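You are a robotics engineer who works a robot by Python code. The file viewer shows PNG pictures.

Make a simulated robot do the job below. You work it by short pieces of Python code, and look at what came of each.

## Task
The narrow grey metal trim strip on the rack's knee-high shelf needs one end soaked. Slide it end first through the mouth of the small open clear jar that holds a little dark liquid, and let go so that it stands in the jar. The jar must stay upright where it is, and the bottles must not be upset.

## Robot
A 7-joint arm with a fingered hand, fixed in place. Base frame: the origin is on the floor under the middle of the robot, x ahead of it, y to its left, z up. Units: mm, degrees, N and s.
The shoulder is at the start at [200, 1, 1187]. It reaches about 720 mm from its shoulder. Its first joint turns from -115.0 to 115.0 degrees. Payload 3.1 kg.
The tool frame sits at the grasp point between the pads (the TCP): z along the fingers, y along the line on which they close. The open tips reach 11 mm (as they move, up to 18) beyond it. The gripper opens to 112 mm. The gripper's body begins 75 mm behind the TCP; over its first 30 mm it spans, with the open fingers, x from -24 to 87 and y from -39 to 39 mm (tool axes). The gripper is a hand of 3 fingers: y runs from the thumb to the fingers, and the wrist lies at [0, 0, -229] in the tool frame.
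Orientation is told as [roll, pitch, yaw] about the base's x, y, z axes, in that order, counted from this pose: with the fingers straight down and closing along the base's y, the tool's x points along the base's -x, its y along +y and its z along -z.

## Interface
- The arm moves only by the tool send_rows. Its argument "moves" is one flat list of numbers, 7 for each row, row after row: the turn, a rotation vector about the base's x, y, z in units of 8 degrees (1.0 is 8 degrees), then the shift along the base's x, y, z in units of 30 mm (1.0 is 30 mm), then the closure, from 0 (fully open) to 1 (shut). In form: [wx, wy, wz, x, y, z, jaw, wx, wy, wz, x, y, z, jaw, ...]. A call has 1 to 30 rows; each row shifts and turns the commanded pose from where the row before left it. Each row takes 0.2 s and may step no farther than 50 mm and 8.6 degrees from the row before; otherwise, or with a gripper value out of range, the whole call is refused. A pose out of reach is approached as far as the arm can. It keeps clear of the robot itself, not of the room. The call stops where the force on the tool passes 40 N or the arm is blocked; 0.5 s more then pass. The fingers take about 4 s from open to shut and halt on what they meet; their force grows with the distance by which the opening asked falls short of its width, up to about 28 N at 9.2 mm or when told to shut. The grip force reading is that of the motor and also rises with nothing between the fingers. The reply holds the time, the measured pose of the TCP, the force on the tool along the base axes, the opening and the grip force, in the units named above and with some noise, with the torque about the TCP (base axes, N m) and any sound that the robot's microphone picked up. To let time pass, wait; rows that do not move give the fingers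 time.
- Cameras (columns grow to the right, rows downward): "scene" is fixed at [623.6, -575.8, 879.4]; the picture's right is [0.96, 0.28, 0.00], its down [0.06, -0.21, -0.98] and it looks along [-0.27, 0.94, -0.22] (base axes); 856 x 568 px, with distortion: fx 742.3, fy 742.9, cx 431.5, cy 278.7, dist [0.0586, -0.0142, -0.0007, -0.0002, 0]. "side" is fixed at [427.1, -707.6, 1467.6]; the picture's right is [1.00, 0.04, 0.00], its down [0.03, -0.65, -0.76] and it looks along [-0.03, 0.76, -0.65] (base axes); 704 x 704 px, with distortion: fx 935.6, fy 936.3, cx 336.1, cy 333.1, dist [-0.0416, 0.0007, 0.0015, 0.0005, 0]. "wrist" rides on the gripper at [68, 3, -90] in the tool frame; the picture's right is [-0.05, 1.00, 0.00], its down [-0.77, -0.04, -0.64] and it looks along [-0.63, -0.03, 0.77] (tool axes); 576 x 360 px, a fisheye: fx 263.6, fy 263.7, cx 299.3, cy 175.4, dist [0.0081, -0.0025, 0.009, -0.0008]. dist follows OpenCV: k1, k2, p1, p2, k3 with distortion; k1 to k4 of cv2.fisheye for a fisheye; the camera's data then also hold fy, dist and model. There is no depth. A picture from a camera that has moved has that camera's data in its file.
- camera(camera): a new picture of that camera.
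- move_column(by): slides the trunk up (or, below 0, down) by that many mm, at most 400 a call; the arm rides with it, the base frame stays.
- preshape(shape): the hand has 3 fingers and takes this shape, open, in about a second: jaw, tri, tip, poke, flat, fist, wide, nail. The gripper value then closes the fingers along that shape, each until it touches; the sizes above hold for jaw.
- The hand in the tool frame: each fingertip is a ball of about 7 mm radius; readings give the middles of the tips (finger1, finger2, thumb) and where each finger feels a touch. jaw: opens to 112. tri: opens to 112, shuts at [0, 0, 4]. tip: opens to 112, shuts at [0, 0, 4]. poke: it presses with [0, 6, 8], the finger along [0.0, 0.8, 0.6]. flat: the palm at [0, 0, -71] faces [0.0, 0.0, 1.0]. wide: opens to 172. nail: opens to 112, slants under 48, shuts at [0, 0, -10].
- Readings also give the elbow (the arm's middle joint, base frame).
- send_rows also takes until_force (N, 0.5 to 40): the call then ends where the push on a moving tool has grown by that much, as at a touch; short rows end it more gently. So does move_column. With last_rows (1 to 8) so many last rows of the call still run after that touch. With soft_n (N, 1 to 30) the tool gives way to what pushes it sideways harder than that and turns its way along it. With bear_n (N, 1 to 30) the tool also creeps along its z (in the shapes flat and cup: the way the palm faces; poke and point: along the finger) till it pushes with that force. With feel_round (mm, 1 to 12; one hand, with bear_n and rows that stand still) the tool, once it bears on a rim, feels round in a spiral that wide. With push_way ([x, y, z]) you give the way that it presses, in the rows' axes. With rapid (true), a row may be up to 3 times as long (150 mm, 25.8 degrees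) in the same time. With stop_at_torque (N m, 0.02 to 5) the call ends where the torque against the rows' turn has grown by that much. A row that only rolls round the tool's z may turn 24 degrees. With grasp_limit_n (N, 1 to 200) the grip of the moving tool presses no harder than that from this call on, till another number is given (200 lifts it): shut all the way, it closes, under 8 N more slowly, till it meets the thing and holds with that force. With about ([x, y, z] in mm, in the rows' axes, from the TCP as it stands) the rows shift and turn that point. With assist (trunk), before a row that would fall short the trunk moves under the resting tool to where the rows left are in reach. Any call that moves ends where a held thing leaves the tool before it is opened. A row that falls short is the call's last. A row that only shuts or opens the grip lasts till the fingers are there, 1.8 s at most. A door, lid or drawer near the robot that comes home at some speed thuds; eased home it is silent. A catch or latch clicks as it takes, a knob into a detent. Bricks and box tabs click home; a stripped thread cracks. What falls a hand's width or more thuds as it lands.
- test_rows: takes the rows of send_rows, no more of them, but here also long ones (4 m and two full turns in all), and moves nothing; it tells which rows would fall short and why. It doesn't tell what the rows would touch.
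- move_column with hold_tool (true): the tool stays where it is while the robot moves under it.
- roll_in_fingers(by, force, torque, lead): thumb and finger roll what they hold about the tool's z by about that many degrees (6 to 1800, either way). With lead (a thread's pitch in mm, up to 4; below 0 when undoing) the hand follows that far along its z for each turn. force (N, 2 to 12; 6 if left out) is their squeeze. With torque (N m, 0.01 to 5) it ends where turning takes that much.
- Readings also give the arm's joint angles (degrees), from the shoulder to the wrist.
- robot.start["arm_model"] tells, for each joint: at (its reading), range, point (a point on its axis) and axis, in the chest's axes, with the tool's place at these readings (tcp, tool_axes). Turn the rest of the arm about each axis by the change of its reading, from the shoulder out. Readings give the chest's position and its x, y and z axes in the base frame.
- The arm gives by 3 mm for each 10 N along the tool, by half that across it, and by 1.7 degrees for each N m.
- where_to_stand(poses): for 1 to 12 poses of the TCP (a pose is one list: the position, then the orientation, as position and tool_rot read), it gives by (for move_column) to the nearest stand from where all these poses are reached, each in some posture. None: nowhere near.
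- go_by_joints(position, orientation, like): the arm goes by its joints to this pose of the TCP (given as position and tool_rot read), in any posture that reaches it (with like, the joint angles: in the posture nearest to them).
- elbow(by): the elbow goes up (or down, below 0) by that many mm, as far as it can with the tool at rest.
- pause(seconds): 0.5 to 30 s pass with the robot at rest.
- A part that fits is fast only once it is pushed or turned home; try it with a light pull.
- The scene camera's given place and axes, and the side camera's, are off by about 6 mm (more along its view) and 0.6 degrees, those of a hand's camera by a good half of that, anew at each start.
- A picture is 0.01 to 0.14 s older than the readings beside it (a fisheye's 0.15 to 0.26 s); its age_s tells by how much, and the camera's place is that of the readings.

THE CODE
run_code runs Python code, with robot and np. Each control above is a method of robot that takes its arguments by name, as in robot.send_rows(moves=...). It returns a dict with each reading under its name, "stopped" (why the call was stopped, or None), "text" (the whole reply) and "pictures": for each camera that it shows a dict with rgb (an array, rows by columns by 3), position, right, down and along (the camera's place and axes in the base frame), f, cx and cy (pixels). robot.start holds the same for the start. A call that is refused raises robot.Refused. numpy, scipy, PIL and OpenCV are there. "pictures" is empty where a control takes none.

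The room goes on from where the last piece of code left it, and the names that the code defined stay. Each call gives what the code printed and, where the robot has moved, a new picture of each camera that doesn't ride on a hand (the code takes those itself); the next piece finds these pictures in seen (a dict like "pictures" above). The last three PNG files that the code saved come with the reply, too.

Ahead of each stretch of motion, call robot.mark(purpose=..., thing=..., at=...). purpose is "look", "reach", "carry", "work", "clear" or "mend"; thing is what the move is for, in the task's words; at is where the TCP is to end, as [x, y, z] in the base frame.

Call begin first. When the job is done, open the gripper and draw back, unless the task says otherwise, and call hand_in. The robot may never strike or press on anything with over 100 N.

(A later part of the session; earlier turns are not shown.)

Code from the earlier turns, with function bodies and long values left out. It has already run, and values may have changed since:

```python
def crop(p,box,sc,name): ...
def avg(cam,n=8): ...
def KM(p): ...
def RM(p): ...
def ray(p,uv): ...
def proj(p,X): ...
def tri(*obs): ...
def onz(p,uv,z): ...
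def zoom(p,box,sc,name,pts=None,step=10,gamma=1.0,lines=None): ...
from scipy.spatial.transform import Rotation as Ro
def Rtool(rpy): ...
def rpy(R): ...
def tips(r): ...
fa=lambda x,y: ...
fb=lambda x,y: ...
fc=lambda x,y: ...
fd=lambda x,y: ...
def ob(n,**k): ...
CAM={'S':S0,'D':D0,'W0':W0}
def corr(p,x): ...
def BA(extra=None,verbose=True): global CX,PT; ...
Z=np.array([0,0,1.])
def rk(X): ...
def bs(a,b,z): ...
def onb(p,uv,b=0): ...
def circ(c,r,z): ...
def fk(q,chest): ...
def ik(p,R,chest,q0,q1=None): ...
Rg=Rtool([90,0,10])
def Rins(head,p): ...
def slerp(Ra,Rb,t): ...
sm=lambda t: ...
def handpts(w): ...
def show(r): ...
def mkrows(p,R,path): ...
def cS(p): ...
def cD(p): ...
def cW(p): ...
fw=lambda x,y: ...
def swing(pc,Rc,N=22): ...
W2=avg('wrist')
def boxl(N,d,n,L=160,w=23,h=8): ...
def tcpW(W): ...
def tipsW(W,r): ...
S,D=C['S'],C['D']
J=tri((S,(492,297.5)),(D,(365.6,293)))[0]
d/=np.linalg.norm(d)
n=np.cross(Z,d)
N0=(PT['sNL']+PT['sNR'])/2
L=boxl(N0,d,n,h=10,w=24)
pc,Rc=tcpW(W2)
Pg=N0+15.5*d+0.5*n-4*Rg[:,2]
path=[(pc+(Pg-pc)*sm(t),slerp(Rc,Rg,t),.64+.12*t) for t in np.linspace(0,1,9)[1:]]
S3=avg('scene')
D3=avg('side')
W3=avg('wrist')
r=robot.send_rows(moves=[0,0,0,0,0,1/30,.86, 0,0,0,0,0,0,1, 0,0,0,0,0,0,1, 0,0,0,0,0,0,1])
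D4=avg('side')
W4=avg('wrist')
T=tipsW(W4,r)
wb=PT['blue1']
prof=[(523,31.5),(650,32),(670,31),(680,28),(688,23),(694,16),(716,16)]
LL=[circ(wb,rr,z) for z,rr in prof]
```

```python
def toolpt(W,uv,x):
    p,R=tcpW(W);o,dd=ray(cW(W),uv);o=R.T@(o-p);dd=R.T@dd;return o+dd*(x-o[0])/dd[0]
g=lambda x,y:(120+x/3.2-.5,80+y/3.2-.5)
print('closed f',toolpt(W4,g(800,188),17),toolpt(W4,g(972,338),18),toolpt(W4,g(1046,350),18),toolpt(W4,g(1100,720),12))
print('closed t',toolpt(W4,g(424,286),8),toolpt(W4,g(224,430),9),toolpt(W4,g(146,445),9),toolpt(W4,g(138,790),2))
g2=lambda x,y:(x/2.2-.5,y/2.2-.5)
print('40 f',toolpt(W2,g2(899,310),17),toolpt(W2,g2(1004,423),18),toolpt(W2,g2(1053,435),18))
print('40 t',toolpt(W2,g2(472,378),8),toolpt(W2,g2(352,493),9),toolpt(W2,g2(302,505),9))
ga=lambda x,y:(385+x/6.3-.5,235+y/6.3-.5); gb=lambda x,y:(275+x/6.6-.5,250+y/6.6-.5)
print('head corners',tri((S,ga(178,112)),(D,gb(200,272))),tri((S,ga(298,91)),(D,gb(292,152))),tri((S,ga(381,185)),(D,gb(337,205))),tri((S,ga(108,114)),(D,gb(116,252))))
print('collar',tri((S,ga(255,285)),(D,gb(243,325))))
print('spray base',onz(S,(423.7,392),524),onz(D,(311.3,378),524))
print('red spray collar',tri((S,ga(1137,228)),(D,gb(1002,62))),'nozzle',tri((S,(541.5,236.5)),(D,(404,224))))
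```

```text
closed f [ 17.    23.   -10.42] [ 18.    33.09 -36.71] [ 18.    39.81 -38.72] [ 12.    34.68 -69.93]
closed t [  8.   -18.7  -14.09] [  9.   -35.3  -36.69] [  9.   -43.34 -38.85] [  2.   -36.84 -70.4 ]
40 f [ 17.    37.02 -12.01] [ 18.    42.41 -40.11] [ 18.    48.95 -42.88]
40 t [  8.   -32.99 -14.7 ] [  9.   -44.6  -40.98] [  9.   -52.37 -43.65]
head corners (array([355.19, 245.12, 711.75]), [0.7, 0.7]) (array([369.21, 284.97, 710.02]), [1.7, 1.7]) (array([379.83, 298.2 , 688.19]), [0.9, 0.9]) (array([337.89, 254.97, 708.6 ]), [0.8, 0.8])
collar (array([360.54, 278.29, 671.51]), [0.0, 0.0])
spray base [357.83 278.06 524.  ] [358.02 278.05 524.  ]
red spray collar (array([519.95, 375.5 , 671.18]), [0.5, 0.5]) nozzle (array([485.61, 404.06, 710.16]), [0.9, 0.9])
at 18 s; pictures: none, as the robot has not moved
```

```python
def handsph(w):
    De=(w-7)/2;Sp=[]
    def chain(x,pts):
        for (y0,z0,r0),(y1,z1,r1_) in zip(pts[:-1],pts[1:]):
            for t in np.linspace(0,1,6): Sp.append([x,y0+(y1-y0)*t,z0+(z1-z0)*t,r0+(r1_-r0)*t])
    F=[(10+De,4,7),(23+.85*De,-10.5,7),(33+.56*De,-37-.2*De,8),(26,-72,9)]
    for x in(-13,-10,10,13): chain(x,F)
    for x in(-3,3): chain(x,[(-10-De,4,8),(-19-.85*De,-14,8),(-35.3-.56*De,-37-.2*De,9),(-28,-72,10)])
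    for y in(-15,0,15):
        for z in(-88,-100,-115): Sp.append([0,y,z,25])
    for y in(-8,8):
        for z in(-97,-116): Sp.append([-37,y,z,13])
    for z in(-140,-160,-180,-200): Sp.append([0,0,z,34])
    Sp.append([0,0,-229,46]);Sp.append([72,3,-97,22])
    return np.array(Sp,float)
def revd(P,c,prof):
    rr=np.hypot(P[:,0]-c[0],P[:,1]-c[1]);zz=np.linspace(prof[0][0],prof[-1][0],120);R_=np.interp(zz,*zip(*prof))
    dr=rr[:,None]-R_;dz=P[:,2:3]-zz
    return np.where((dr<0)&(abs(dz)<1.5),dr,np.hypot(np.maximum(dr,0),dz)).min(1)
def boxd(Q,lo_,hi_):
    e=np.maximum(np.array(lo_)-Q,Q-np.array(hi_));return np.linalg.norm(np.maximum(e,0),axis=1)+np.minimum(e.max(1),0)
hd=np.array([.40,.917,0]);hn=np.cross(Z,hd)
wprof=[(520,33),(662,33),(670,31.5),(680,28),(688,23),(695,16),(717,16)]
def clear(P):
    Q=P-np.array([358.5,278,0]);K=rk(P)
    return {'water':revd(P,wb,wprof),'water2':revd(P,bs(156,230,0),wprof),
     'spray':revd(P,(358.5,278),[(520,27),(645,27),(654,22),(659,15),(690,15)]),
     'head':boxd(np.stack([Q@hd,Q@hn,Q[:,2]],1),(-42,-10,686),(29,10,712)),
     'red':revd(P,(520,378),[(520,33),(660,33),(690,44),(725,44)]),
     'lid':revd(P,PT['lid'],[(520,23),(536,23)]),
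     'green':boxd(K,(185,158,520),(340,256,770)),
     'white':revd(P,PT['white'],[(520,30),(712,30)]),'pink':revd(P,PT['pink'],[(520,32),(720,32)]),
     'upper':boxd(K,(-500,-2,931),(900,450,971)),'post':boxd(K,(-90,-3,0),(1,45,2000)),'tag':boxd(K,(-12,0,630),(27,6,712))}
def hclear(p,R,w):
    H=handsph(w);P=p+H[:,:3]@R.T;return {k:round(float((v-H[:,3]).min()),1) for k,v in clear(P).items()}
pg,Rgr=tcpW(W4)
Nt=Rgr.T@(N0-pg);dt=Rgr.T@d;nt=Rgr.T@n;print(Nt,dt,nt)
def pose_for(head,ty,tx,zb,off=(0,0)):
    # strip axis through the mouth centre (+off), bottom end at height zb; ty: extra pitch, tx: side tilt
    R=Rins(head,0);v=R@dt;ax=np.cross(v,-Z);R=Ro.from_rotvec(ax/np.linalg.norm(ax)*np.arccos(-v[2])).as_matrix()@R
    h=np.array([np.cos(np.radians(head)),np.sin(np.radians(head)),0])
    R=Ro.from_rotvec(np.cross(Z,h)*ty+h*tx,degrees=True).as_matrix()@R
    v=R@dt;M=J+np.r_[off,0]-7*Z;E=M+v*(zb-M[2])/v[2]
    return E-R@(Nt+160*dt),R
for zb in(524,534,544):
  for ty in(0,4,7):
    best=max(((min(hclear(*pose_for(h,ty,tx,zb),17).values()),h,tx) for h in range(74,98,2) for tx in(-6,-3,0,3)))
    best0=max(((min(hclear(*pose_for(h,ty,0,zb),17).values()),h) for h in range(74,98,1)))
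    print(zb,ty,best,best0)
for ty in(-4,0,4): print(ty,hclear(*pose_for(85,ty,0,652),7),pose_for(85,ty,0,652)[0])
```

```text
[14.02 -0.41 -3.84] [-0.94 -0.01  0.35] [0.35 0.   0.94]
524 0 (4.3, 78, 3) (3.5, 82)
524 4 (4.7, 78, 3) (4.5, 82)
524 7 (5.0, 78, 3) (4.9, 82)
534 0 (5.7, 94, -6) (4.9, 85)
534 4 (6.0, 80, 3) (5.6, 86)
534 7 (6.8, 94, -3) (6.4, 86)
544 0 (8.2, 94, -3) (7.0, 89)
544 4 (8.3, 92, 0) (8.5, 91)
544 7 (9.9, 94, 0) (9.9, 94)
-4 {'water': 74.1, 'water2': 129.4, 'spray': 107.6, 'head': 84.1, 'red': 71.7, 'lid': 256.7, 'green': 100.2, 'white': 220.2, 'pink': 298.9, 'upper': 15.4, 'post': 37.4, 'tag': 97.7} [433.24 319.89 797.08]
0 {'water': 77.2, 'water2': 129.0, 'spray': 110.3, 'head': 86.9, 'red': 67.8, 'lid': 264.7, 'green': 104.3, 'white': 234.8, 'pink': 307.3, 'upper': 10.1, 'post': 39.7, 'tag': 102.4} [434.24 331.3  797.53]
4 {'water': 80.6, 'water2': 129.0, 'spray': 113.7, 'head': 90.2, 'red': 64.1, 'lid': 272.4, 'green': 109.1, 'white': 250.1, 'pink': 316.6, 'upper': -5.7, 'post': 42.1, 'tag': 107.9} [435.24 342.72 797.26]
at 18 s; pictures: none, as the robot has not moved
```

```python
Pa,Ra=pose_for(84,-2,0,652);print(Pa,rpy(Ra))
def bez(Ps,t):
    Ps=[np.array(p,float) for p in Ps]
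    while len(Ps)>1: Ps=[a+(b-a)*t for a,b in zip(Ps[:-1],Ps[1:])]
    return Ps[0]
def strippts(p,R): return np.array([p+R@(Nt+l*dt+t*nt) for l in np.linspace(0,160,17) for t in(-8,8)])
ctrl=[pg,pg+[-5,0,170],[420,130,760],Pa]
def carry(u): return bez(ctrl,u),slerp(Rgr,Ra,sm((u-.03)/.66))
q=np.array(r['joint angles']);ch=np.array(r['chest position'])
for u in np.linspace(0,1,21)[1:]:
    p,R=carry(u);q,e=ik(p,R,ch,q);SP=strippts(p,R);sc={k:round(float(v.min()-6)) for k,v in clear(SP).items()};hc=hclear(p,R,7)
    k1=min(sc,key=sc.get);k2=min(hc,key=hc.get)
    print(round(u,2),p.round(0),q.round(0),'end',SP[-2:].mean(0).round(0),k1,sc[k1],k2,hc[k2],'jar',(revd(SP,J,[(520,33),(615,33),(628,20),(640.5,20)]).min()-3).round(0))
print(robot.test_rows(moves=mkrows(pg,Rgr,[(*carry(u),1) for u in np.linspace(0,1,29)[1:]]))['text'])
```

```text
[433.62 325.6  797.39] [  1.11  71.54 -94.89]
0.05 [517.  35. 551.] [  46.  -33.   76.   64.   72.  104. -142.] end [642. 109. 550.] green 22 white 32.8 jar 254.0
0.1 [514.  37. 575.] [  47.  -35.   70.   70.   73.  103. -139.] end [640. 110. 567.] green 23 white 35.0 jar 252.0
0.15 [511.  40. 596.] [  49.  -37.   64.   77.   75.  102. -135.] end [637. 110. 577.] green 25 white 38.9 jar 248.0
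0.2 [506.  45. 617.] [  50.  -39.   58.   84.   76.   99. -128.] end [632. 110. 580.] green 28 white 44.6 jar 244.0
0.25 [501.  52. 635.] [  50.  -40.   51.   91.   78.   97. -120.] end [622. 109. 579.] green 35 white 52.3 jar 238.0
0.3 [495.  60. 653.] [  51.  -41.   44.   98.   80.   93. -110.] end [608. 109. 575.] green 44 white 62.1 jar 230.0
0.35 [489.  69. 669.] [ 51. -42.  37. 104.  81.  90. -98.] end [589. 110. 572.] green 57 white 73.7 jar 220.0
0.4 [482.  80. 685.] [ 50. -43.  30. 109.  82.  86. -86.] end [565. 112. 569.] lid 53 white 86.7 jar 209.0
0.45 [476.  93. 699.] [ 49. -44.  23. 113.  83.  82. -73.] end [539. 117. 570.] lid 48 white 99.9 jar 195.0
0.5 [469. 106. 712.] [ 47. -45.  18. 115.  83.  79. -60.] end [513. 124. 574.] lid 52 white 110.8 jar 180.0
0.55 [462. 122. 724.] [ 45. -46.  12. 117.  82.  75. -48.] end [488. 134. 581.] lid 62 upper 102.5 jar 162.0
0.6 [456. 138. 735.] [ 43. -47.   8. 117.  81.  72. -38.] end [467. 147. 590.] lid 76 upper 83.9 jar 145.0
0.65 [450. 157. 745.] [ 41. -49.   5. 117.  81.  69. -30.] end [453. 164. 600.] water 84 upper 68.7 jar 126.0
0.7 [445. 176. 755.] [ 39. -50.   3. 118.  82.  66. -26.] end [445. 183. 609.] water 71 upper 56.6 jar 106.0
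0.75 [440. 198. 763.] [ 36. -51.   1. 117.  82.  63. -23.] end [441. 204. 618.] water 57 upper 46.8 jar 85.0
0.8 [437. 220. 771.] [ 33. -53.  -0. 117.  83.  60. -21.] end [437. 227. 626.] water 45 upper 38.8 jar 63.0
0.85 [434. 244. 779.] [ 30. -54.  -1. 115.  83.  56. -18.] end [434. 251. 633.] water 37 upper 31.4 jar 42.0
0.9 [433. 270. 785.] [ 26. -54.  -1. 113.  84.  52. -15.] end [433. 276. 640.] water 35 upper 24.7 jar 25.0
0.95 [432. 297. 792.] [ 23. -55.   1. 110.  83.  49. -12.] end [433. 303. 646.] water 38 upper 18.4 jar 3.0
1.0 [434. 326. 797.] [ 19. -54.   2. 107.  82.  45.  -9.] end [434. 332. 652.] red 44 upper 12.6 jar 8.0
every row is in reach
fingertips at the last pose, as now bent (base frame): [[443.0, 331.0, 807.0], [442.0, 325.0, 788.0], [423.0, 329.0, 798.0]]
at 18 s; pictures: scene, side
```

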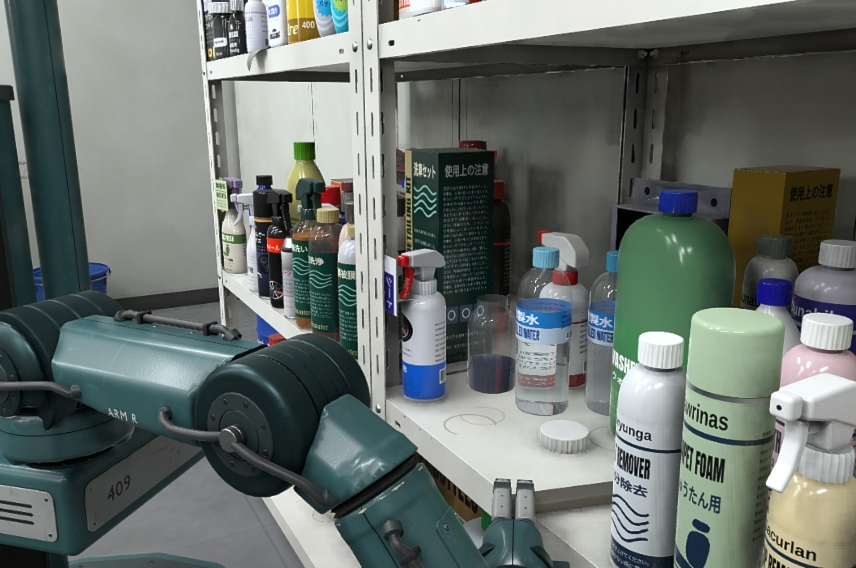

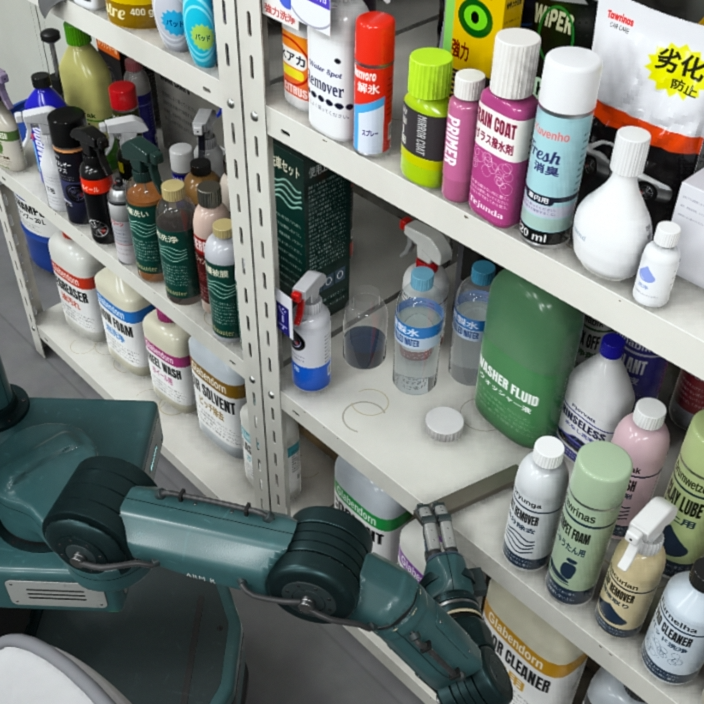

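```python
ctrl=[pg,pg+[-5,0,170],[420,130,785],Pa]
Pf,Rf=pose_for(82,2,0,524)
robot.mark(purpose='carry',thing='grey metal trim strip',at=[float(x) for x in Pf.round()])
path=[(*carry(u),1) for u in(.008,.025,.05,.075,.1)]
r=robot.send_rows(moves=mkrows(pg,Rgr,path)); show(r); pc,Rc=path[-1][:2]
r5=r;W5=avg('wrist',4);D5=avg('side',4)
def stripL(p,R): return boxl(p+R@Nt,R@dt,R@nt,w=23,h=10)
L=stripL(*tcpW(W5))
zoom(cW(W5),(210,80,410,270),4,'w.png',step=20,lines=L)
zoom(cD(D5),(390,410,560,550),6,'b.png',lines=L)
```

```text
stopped : None
time_s : 19.5
position : [512.0, 37.4, 576.1]
tool_rot : [90.0, 2.8, 9.2]
wrist_force : [0.1, -0.2, -1.3]
ft_torque : [-0.02, 0.04, 0.01]
width : 6.8
finger_force : 28.6
shape : jaw
fingertips : [[9.5, 10.2, 3.7], [-9.7, 9.9, 4.0], [-0.1, -10.1, 4.0]]
touch : [[10.0, 5.9, 3.9], [-10.1, 5.9, 3.6], [0.1, -5.0, 3.1]]
joint angles : [47.6, -35.4, 69.1, 71.1, 73.2, 103.5, -139.5]
elbow : [381.7, -152.5, 731.0]
joints allow a turn about the tool's z of : [310.0, -70.0]
trunk travel left (down, up) : [-256.0, 734.0]
chest position : [1.0, 0.3, 678.3]
at 19 s; pictures: scene, side, w.png, b.png
```

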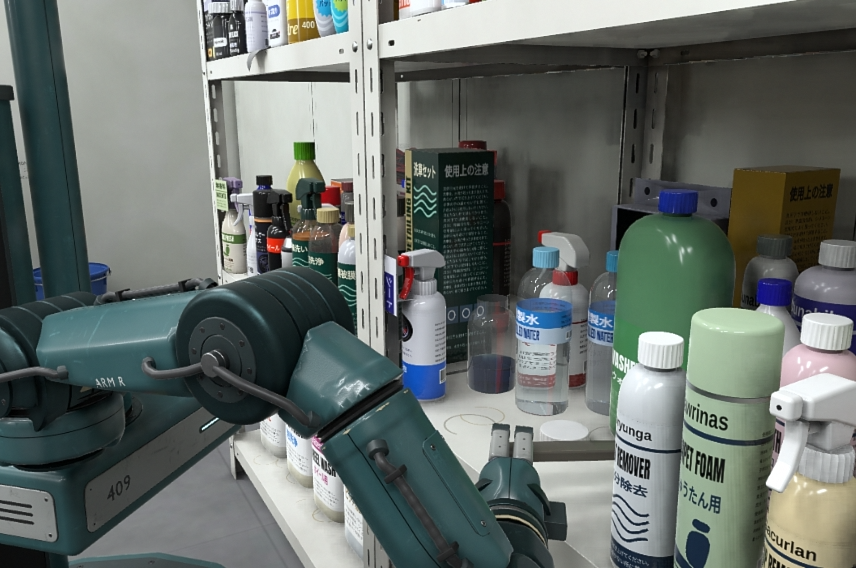

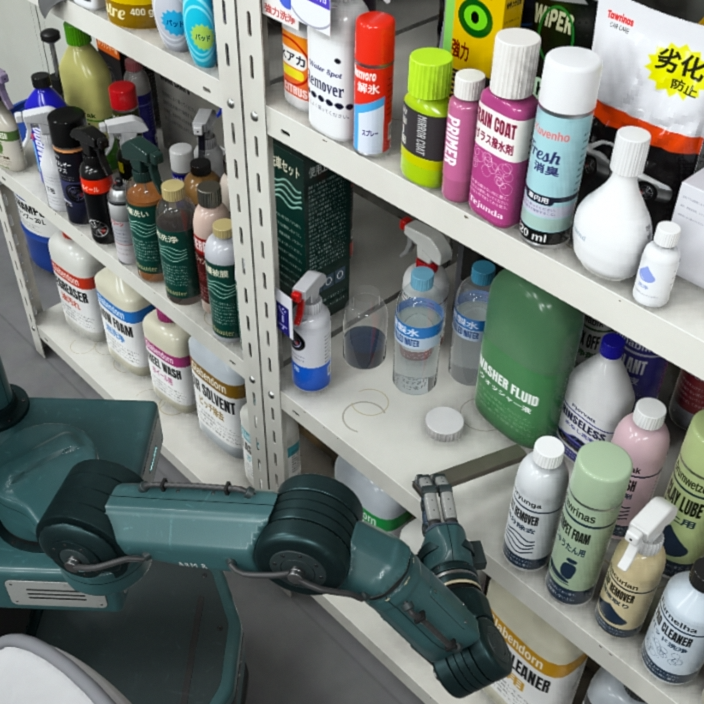

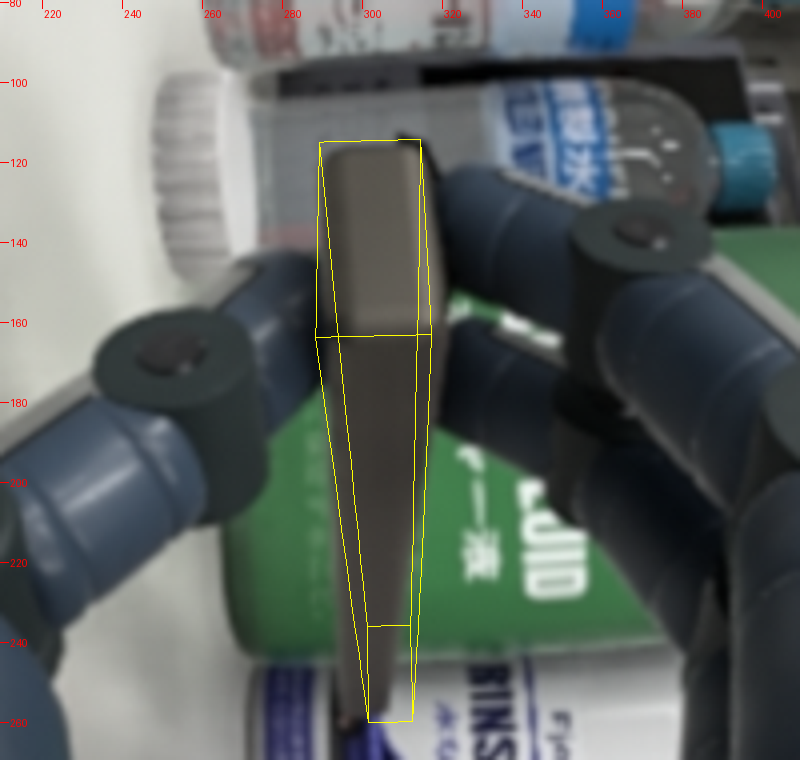

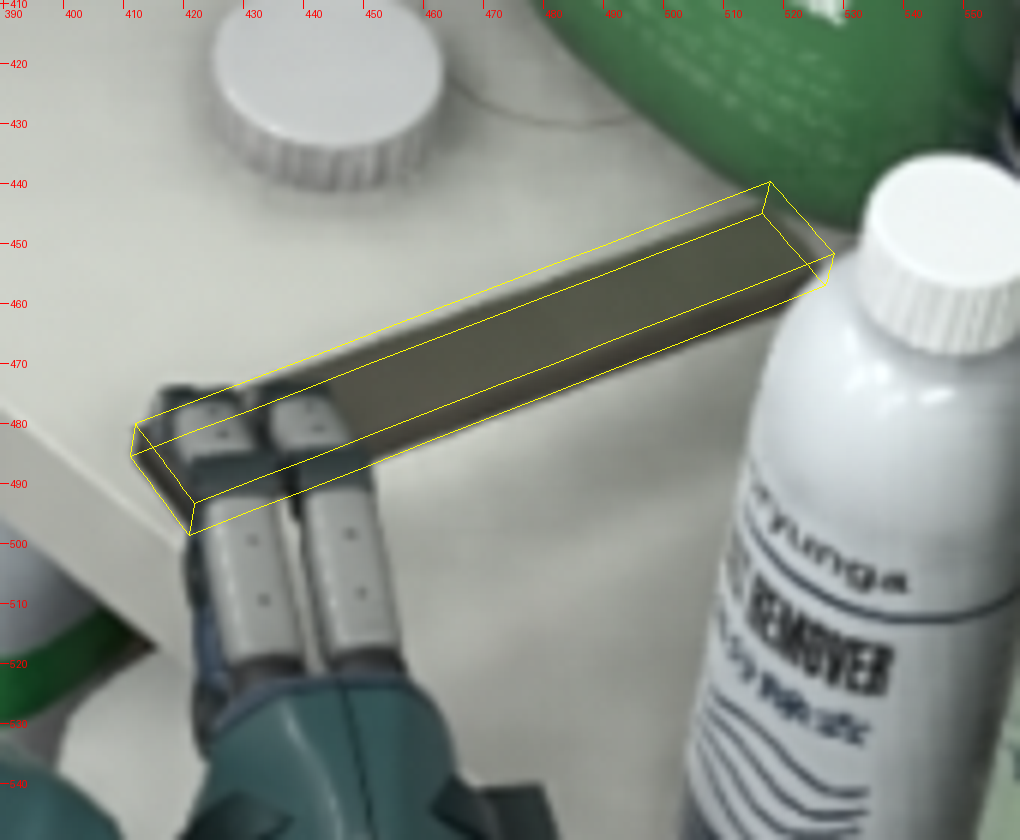

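```python
us=.1+.72*np.array([.5*t+.5*sm(t) for t in np.linspace(0,1,27)[1:]])
path=[(*carry(u),1) for u in us];rows=mkrows(pc,Rc,path);print(np.linalg.norm(np.reshape(rows,(-1,7))[:,:3],axis=1).max()*8)
r=robot.send_rows(moves=rows); show(r); pc,Rc=path[-1][:2];print(pc,rpy(Rc))
r6=r;W6=avg('wrist');D6=avg('side');S6=avg('scene');print(tcpW(W6)[0])
L=stripL(*tcpW(W6));T=tipsW(W6,r);JL=[circ(J,19.5,J[2])]
zoom(cW(W6),(190,90,420,320),5,'w.png',step=20,lines=L+JL)
zoom(cD(D6),(310,210,420,370),7,'b.png',lines=L+JL,pts=T)
zoom(cS(S6),(400,150,530,340),6,'a.png',lines=L+JL,pts=T)
```

```text
7.291667279061457
stopped : None
time_s : 25.8
position : [434.6, 228.6, 784.3]
tool_rot : [0.5, 71.6, -95.8]
wrist_force : [-0.7, -0.3, -0.5]
ft_torque : [-0.01, 0.01, -0.03]
width : 7.1
finger_force : 28.4
shape : jaw
fingertips : [[9.5, 10.2, 3.7], [-9.7, 9.9, 4.0], [-0.1, -10.1, 4.0]]
touch : [[10.7, 5.8, 3.9], [-10.0, 5.3, 4.0], [0.0, -5.0, 3.1]]
joint angles : [33.2, -54.2, -1.5, 114.4, 81.7, 58.4, -16.2]
elbow : [202.5, -66.9, 915.1]
joints allow a turn about the tool's z of : [190.0, -160.0]
trunk travel left (down, up) : [-256.0, 734.0]
chest position : [0.9, 1.3, 679.1]
[435.5  229.63 783.29] [  1.11  71.54 -94.89]
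[435.58 228.51 784.47]
at 26 s; pictures: scene, side, w.png, b.png, a.png
```

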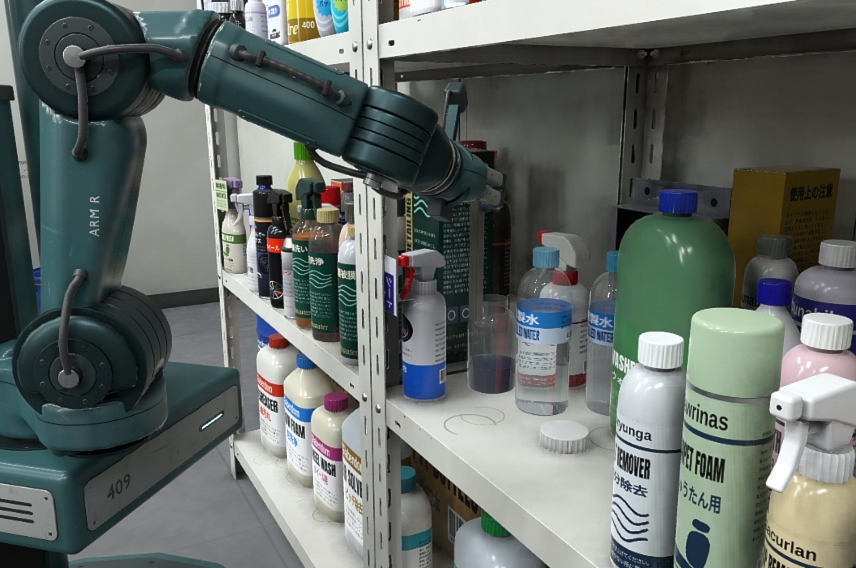

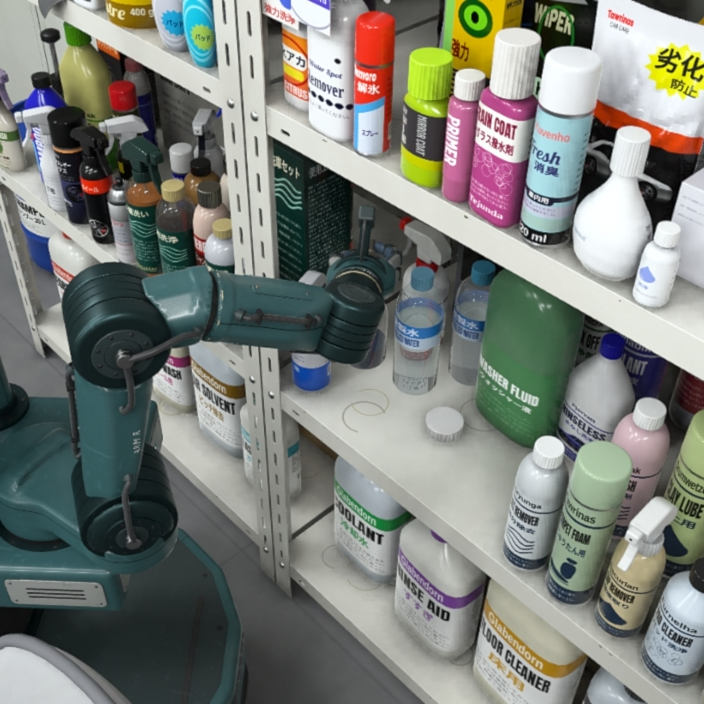

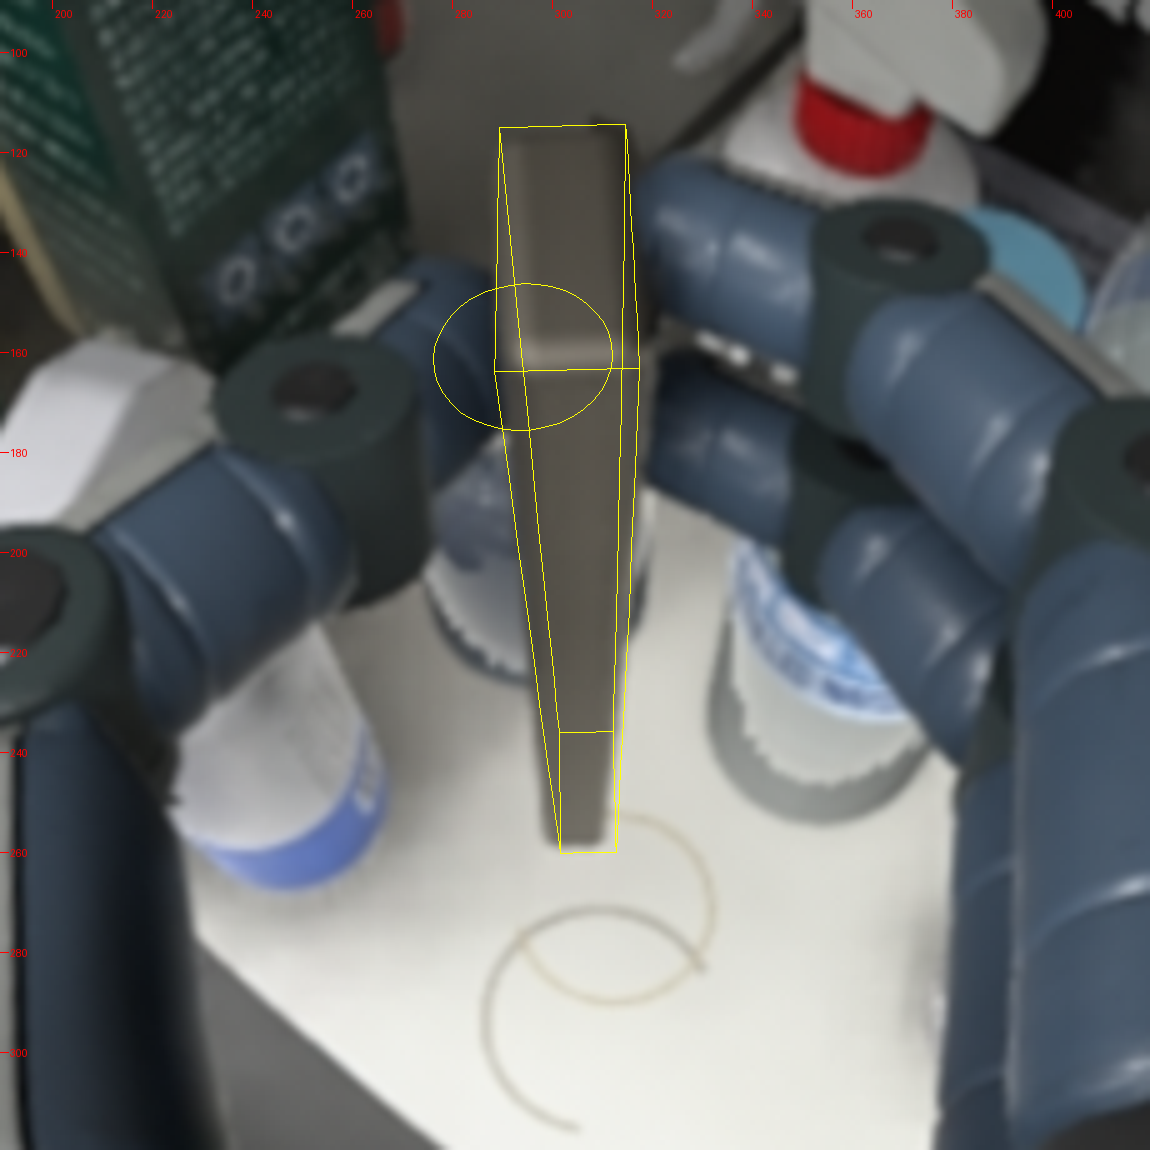

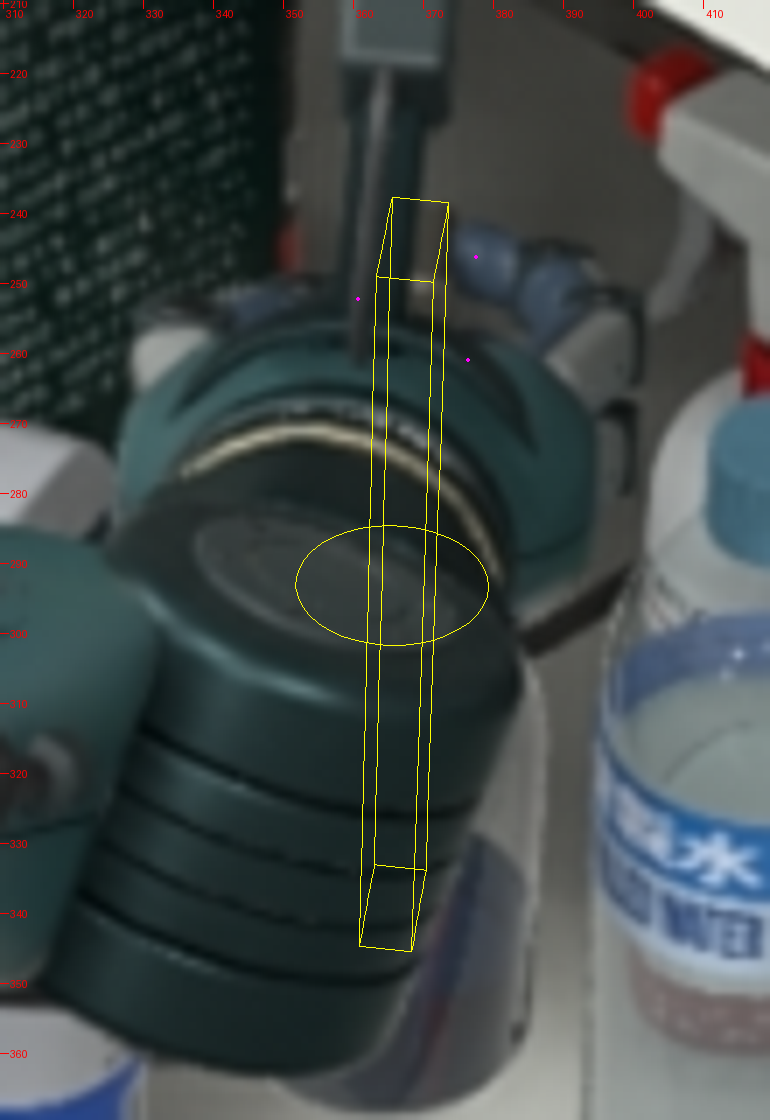

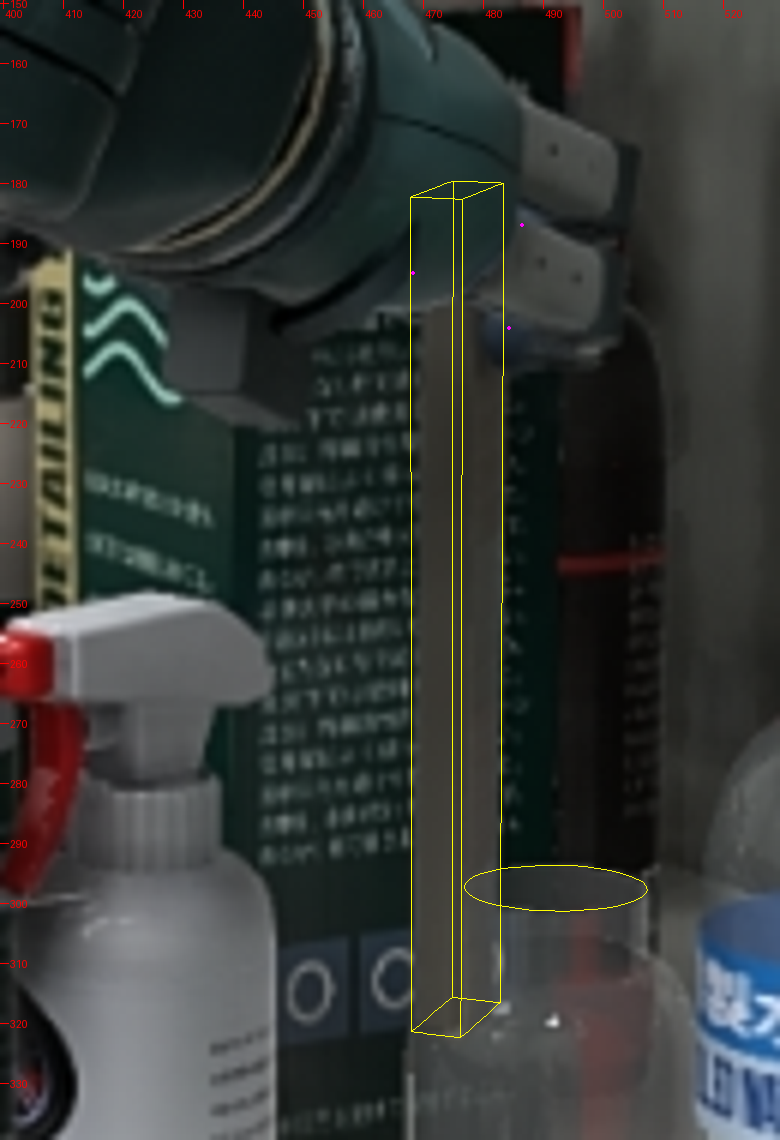

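```python
CAM['W6']=W6
gw=lambda x,y:(190+x/5-.5,90+y/5-.5)
print({k:proj(cW(W6),PT[k])[0] for k in('ringend','ringend2','c2','c3')},gw(706,971),gw(580,1129),gw(294,225),gw(350,175))
ob('ringend',W6=gw(706,971));ob('ringend2',W6=gw(580,1129));ob('c2',W6=gw(294,225));ob('c3',W6=gw(350,175))
C=BA(verbose=False);S,D=C['S'],C['D']
J=tri((S,(492,297.5)),(D,(365.6,293)))[0];wb=PT['blue1'];print('mouth',J,wb)
print(C['W6']['position']-cW(W6)['position'])
Et=Nt+160*dt+[0,-2.5,0.5];Nt=Nt+[0,.8,0];dt=(Et-Nt)/np.linalg.norm(Et-Nt);nt=nt-dt*(nt@dt);nt/=np.linalg.norm(nt)
L=stripL(*tcpW(W6));JL=[circ(J,19.5,J[2]),circ(J,32,524),circ(wb,33,524),circ(wb,33,650),circ(wb,15,716),circ((358.5,278),27,524)]
zoom(cW(W6),(190,90,420,320),5,'w.png',step=20,lines=L+JL)
zoom(cS(S6),(455,280,520,335),14,'a.png',lines=L,gamma=.6)
```

```text
{'ringend': array([332.03, 283.03]), 'ringend2': array([307.32, 314.4 ]), 'c2': array([250.32, 133.38]), 'c3': array([261.29, 124.36])} (330.7, 283.7) (305.5, 315.3) (248.3, 134.5) (259.5, 124.5)
[[ 0.39  0.48 -0.21  0.49 -1.87  1.51]
 [ 0.08 -0.16 -0.12  1.88  2.59  3.88]
 [-0.2   0.08  0.36 -1.44  1.03  4.53]]
mouth [433.43 332.77 640.33] [506.92 281.97 716.16]
[ 0.28  0.11 -0.01]
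at 26 s; pictures: w.png, a.png
```

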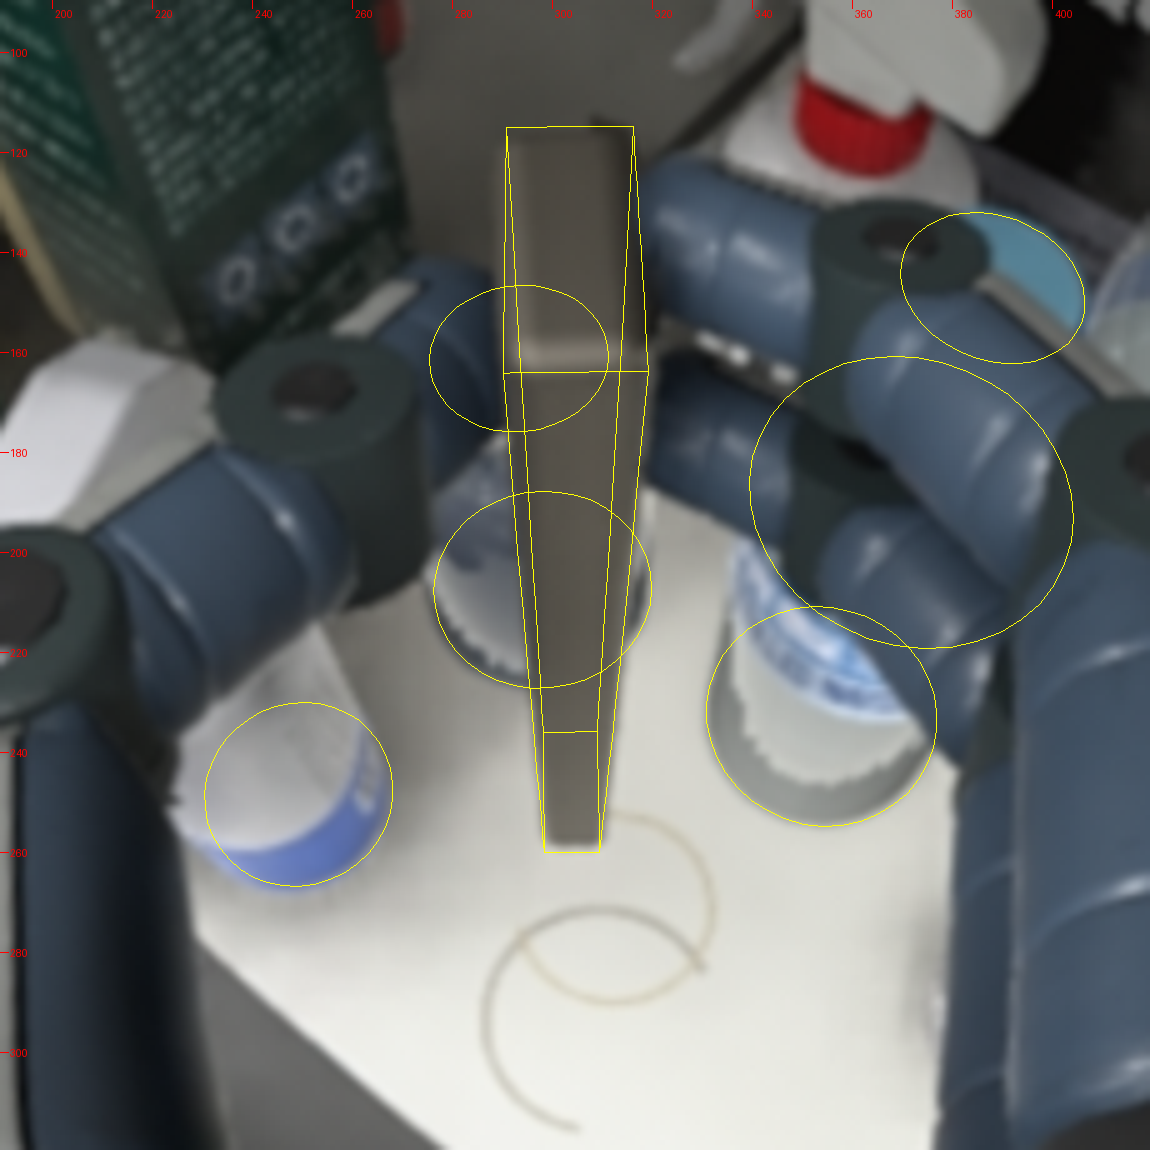

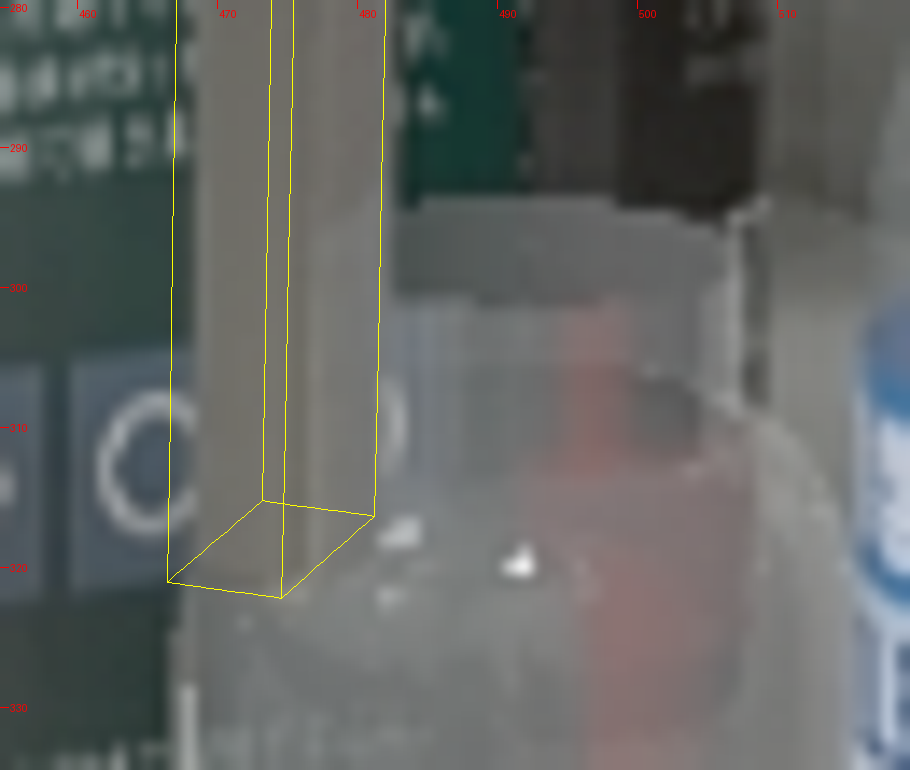

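```python
pc,Rc=tcpW(W6);pc=pc+[.8,0,0]
Pa,Ra=pose_for(83,-1.5,0,650);print(Pa,hclear(Pa,Ra,7))
path=[(bez([pc,(pc+Pa)/2+[0,0,10],Pa],sm(t)),slerp(Rc,Ra,sm(t)),1) for t in np.linspace(0,1,12)[1:]]
for p,R,j in path: print(strippts(p,R)[-2:].mean(0).round(0),hclear(p,R,7)['upper'])
r=robot.send_rows(moves=mkrows(pc,Rc,path)+[0,0,0,0,0,0,1]*2); show(r); pc,Rc=path[-1][:2]
r7=r;W7=avg('wrist');D7=avg('side');S7=avg('scene');print(tcpW(W7)[0],Ro.from_matrix(tcpW(W7)[1]@Rc.T).as_rotvec(degrees=True))
L=stripL(*tcpW(W7));JL=[circ(J,19.5,J[2])]
zoom(cW(W7),(255,195,355,295),10,'w.png',lines=L+JL)
zoom(cW(W7),(255,195,355,295),10,'b.png')
zoom(cS(S7),(460,260,525,325),14,'a.png',lines=L,gamma=.6)
```

```text
[432.75 327.22 795.44] {'water': 75.2, 'water2': 130.2, 'spray': 105.7, 'head': 83.0, 'red': 68.4, 'lid': 261.6, 'green': 104.7, 'white': 235.5, 'pink': 311.8, 'upper': 13.7, 'post': 36.4, 'tag': 96.1}
[433. 238. 640.] 24.8
[433. 244. 642.] 22.9
[433. 253. 644.] 20.3
[433. 265. 647.] 17.7
[433. 277. 649.] 15.5
[433. 291. 650.] 13.9
[433. 303. 651.] 13.0
[433. 315. 651.] 12.9
[433. 324. 651.] 13.1
[433. 330. 650.] 13.5
[433. 332. 650.] 13.7
stopped : None
time_s : 28.4
position : [432.2, 327.2, 793.7]
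tool_rot : [4.6, 70.8, -92.2]
wrist_force : [-0.1, 0.1, -0.9]
mean force : [-0.23, -0.1, -1.02]
ft_torque : [-0.01, 0.03, 0.01]
width : 7.0
finger_force : 27.5
shape : jaw
fingertips : [[9.5, 10.2, 3.7], [-9.7, 9.9, 4.0], [-0.1, -10.1, 4.0]]
touch : [[9.4, 5.6, 4.4], [-9.8, 5.8, 3.8], [1.1, -6.3, 2.6]]
joint angles : [19.4, -56.3, 1.3, 108.0, 82.3, 43.4, -9.9]
elbow : [222.8, -23.4, 914.4]
joints allow a turn about the tool's z of : [180.0, -210.0]
trunk travel left (down, up) : [-256.0, 734.0]
chest position : [0.9, 1.6, 679.1]
[431.51 326.17 793.78] [ 0.05 -0.01  0.37]
at 28 s; pictures: scene, side, w.png, b.png, a.png
```

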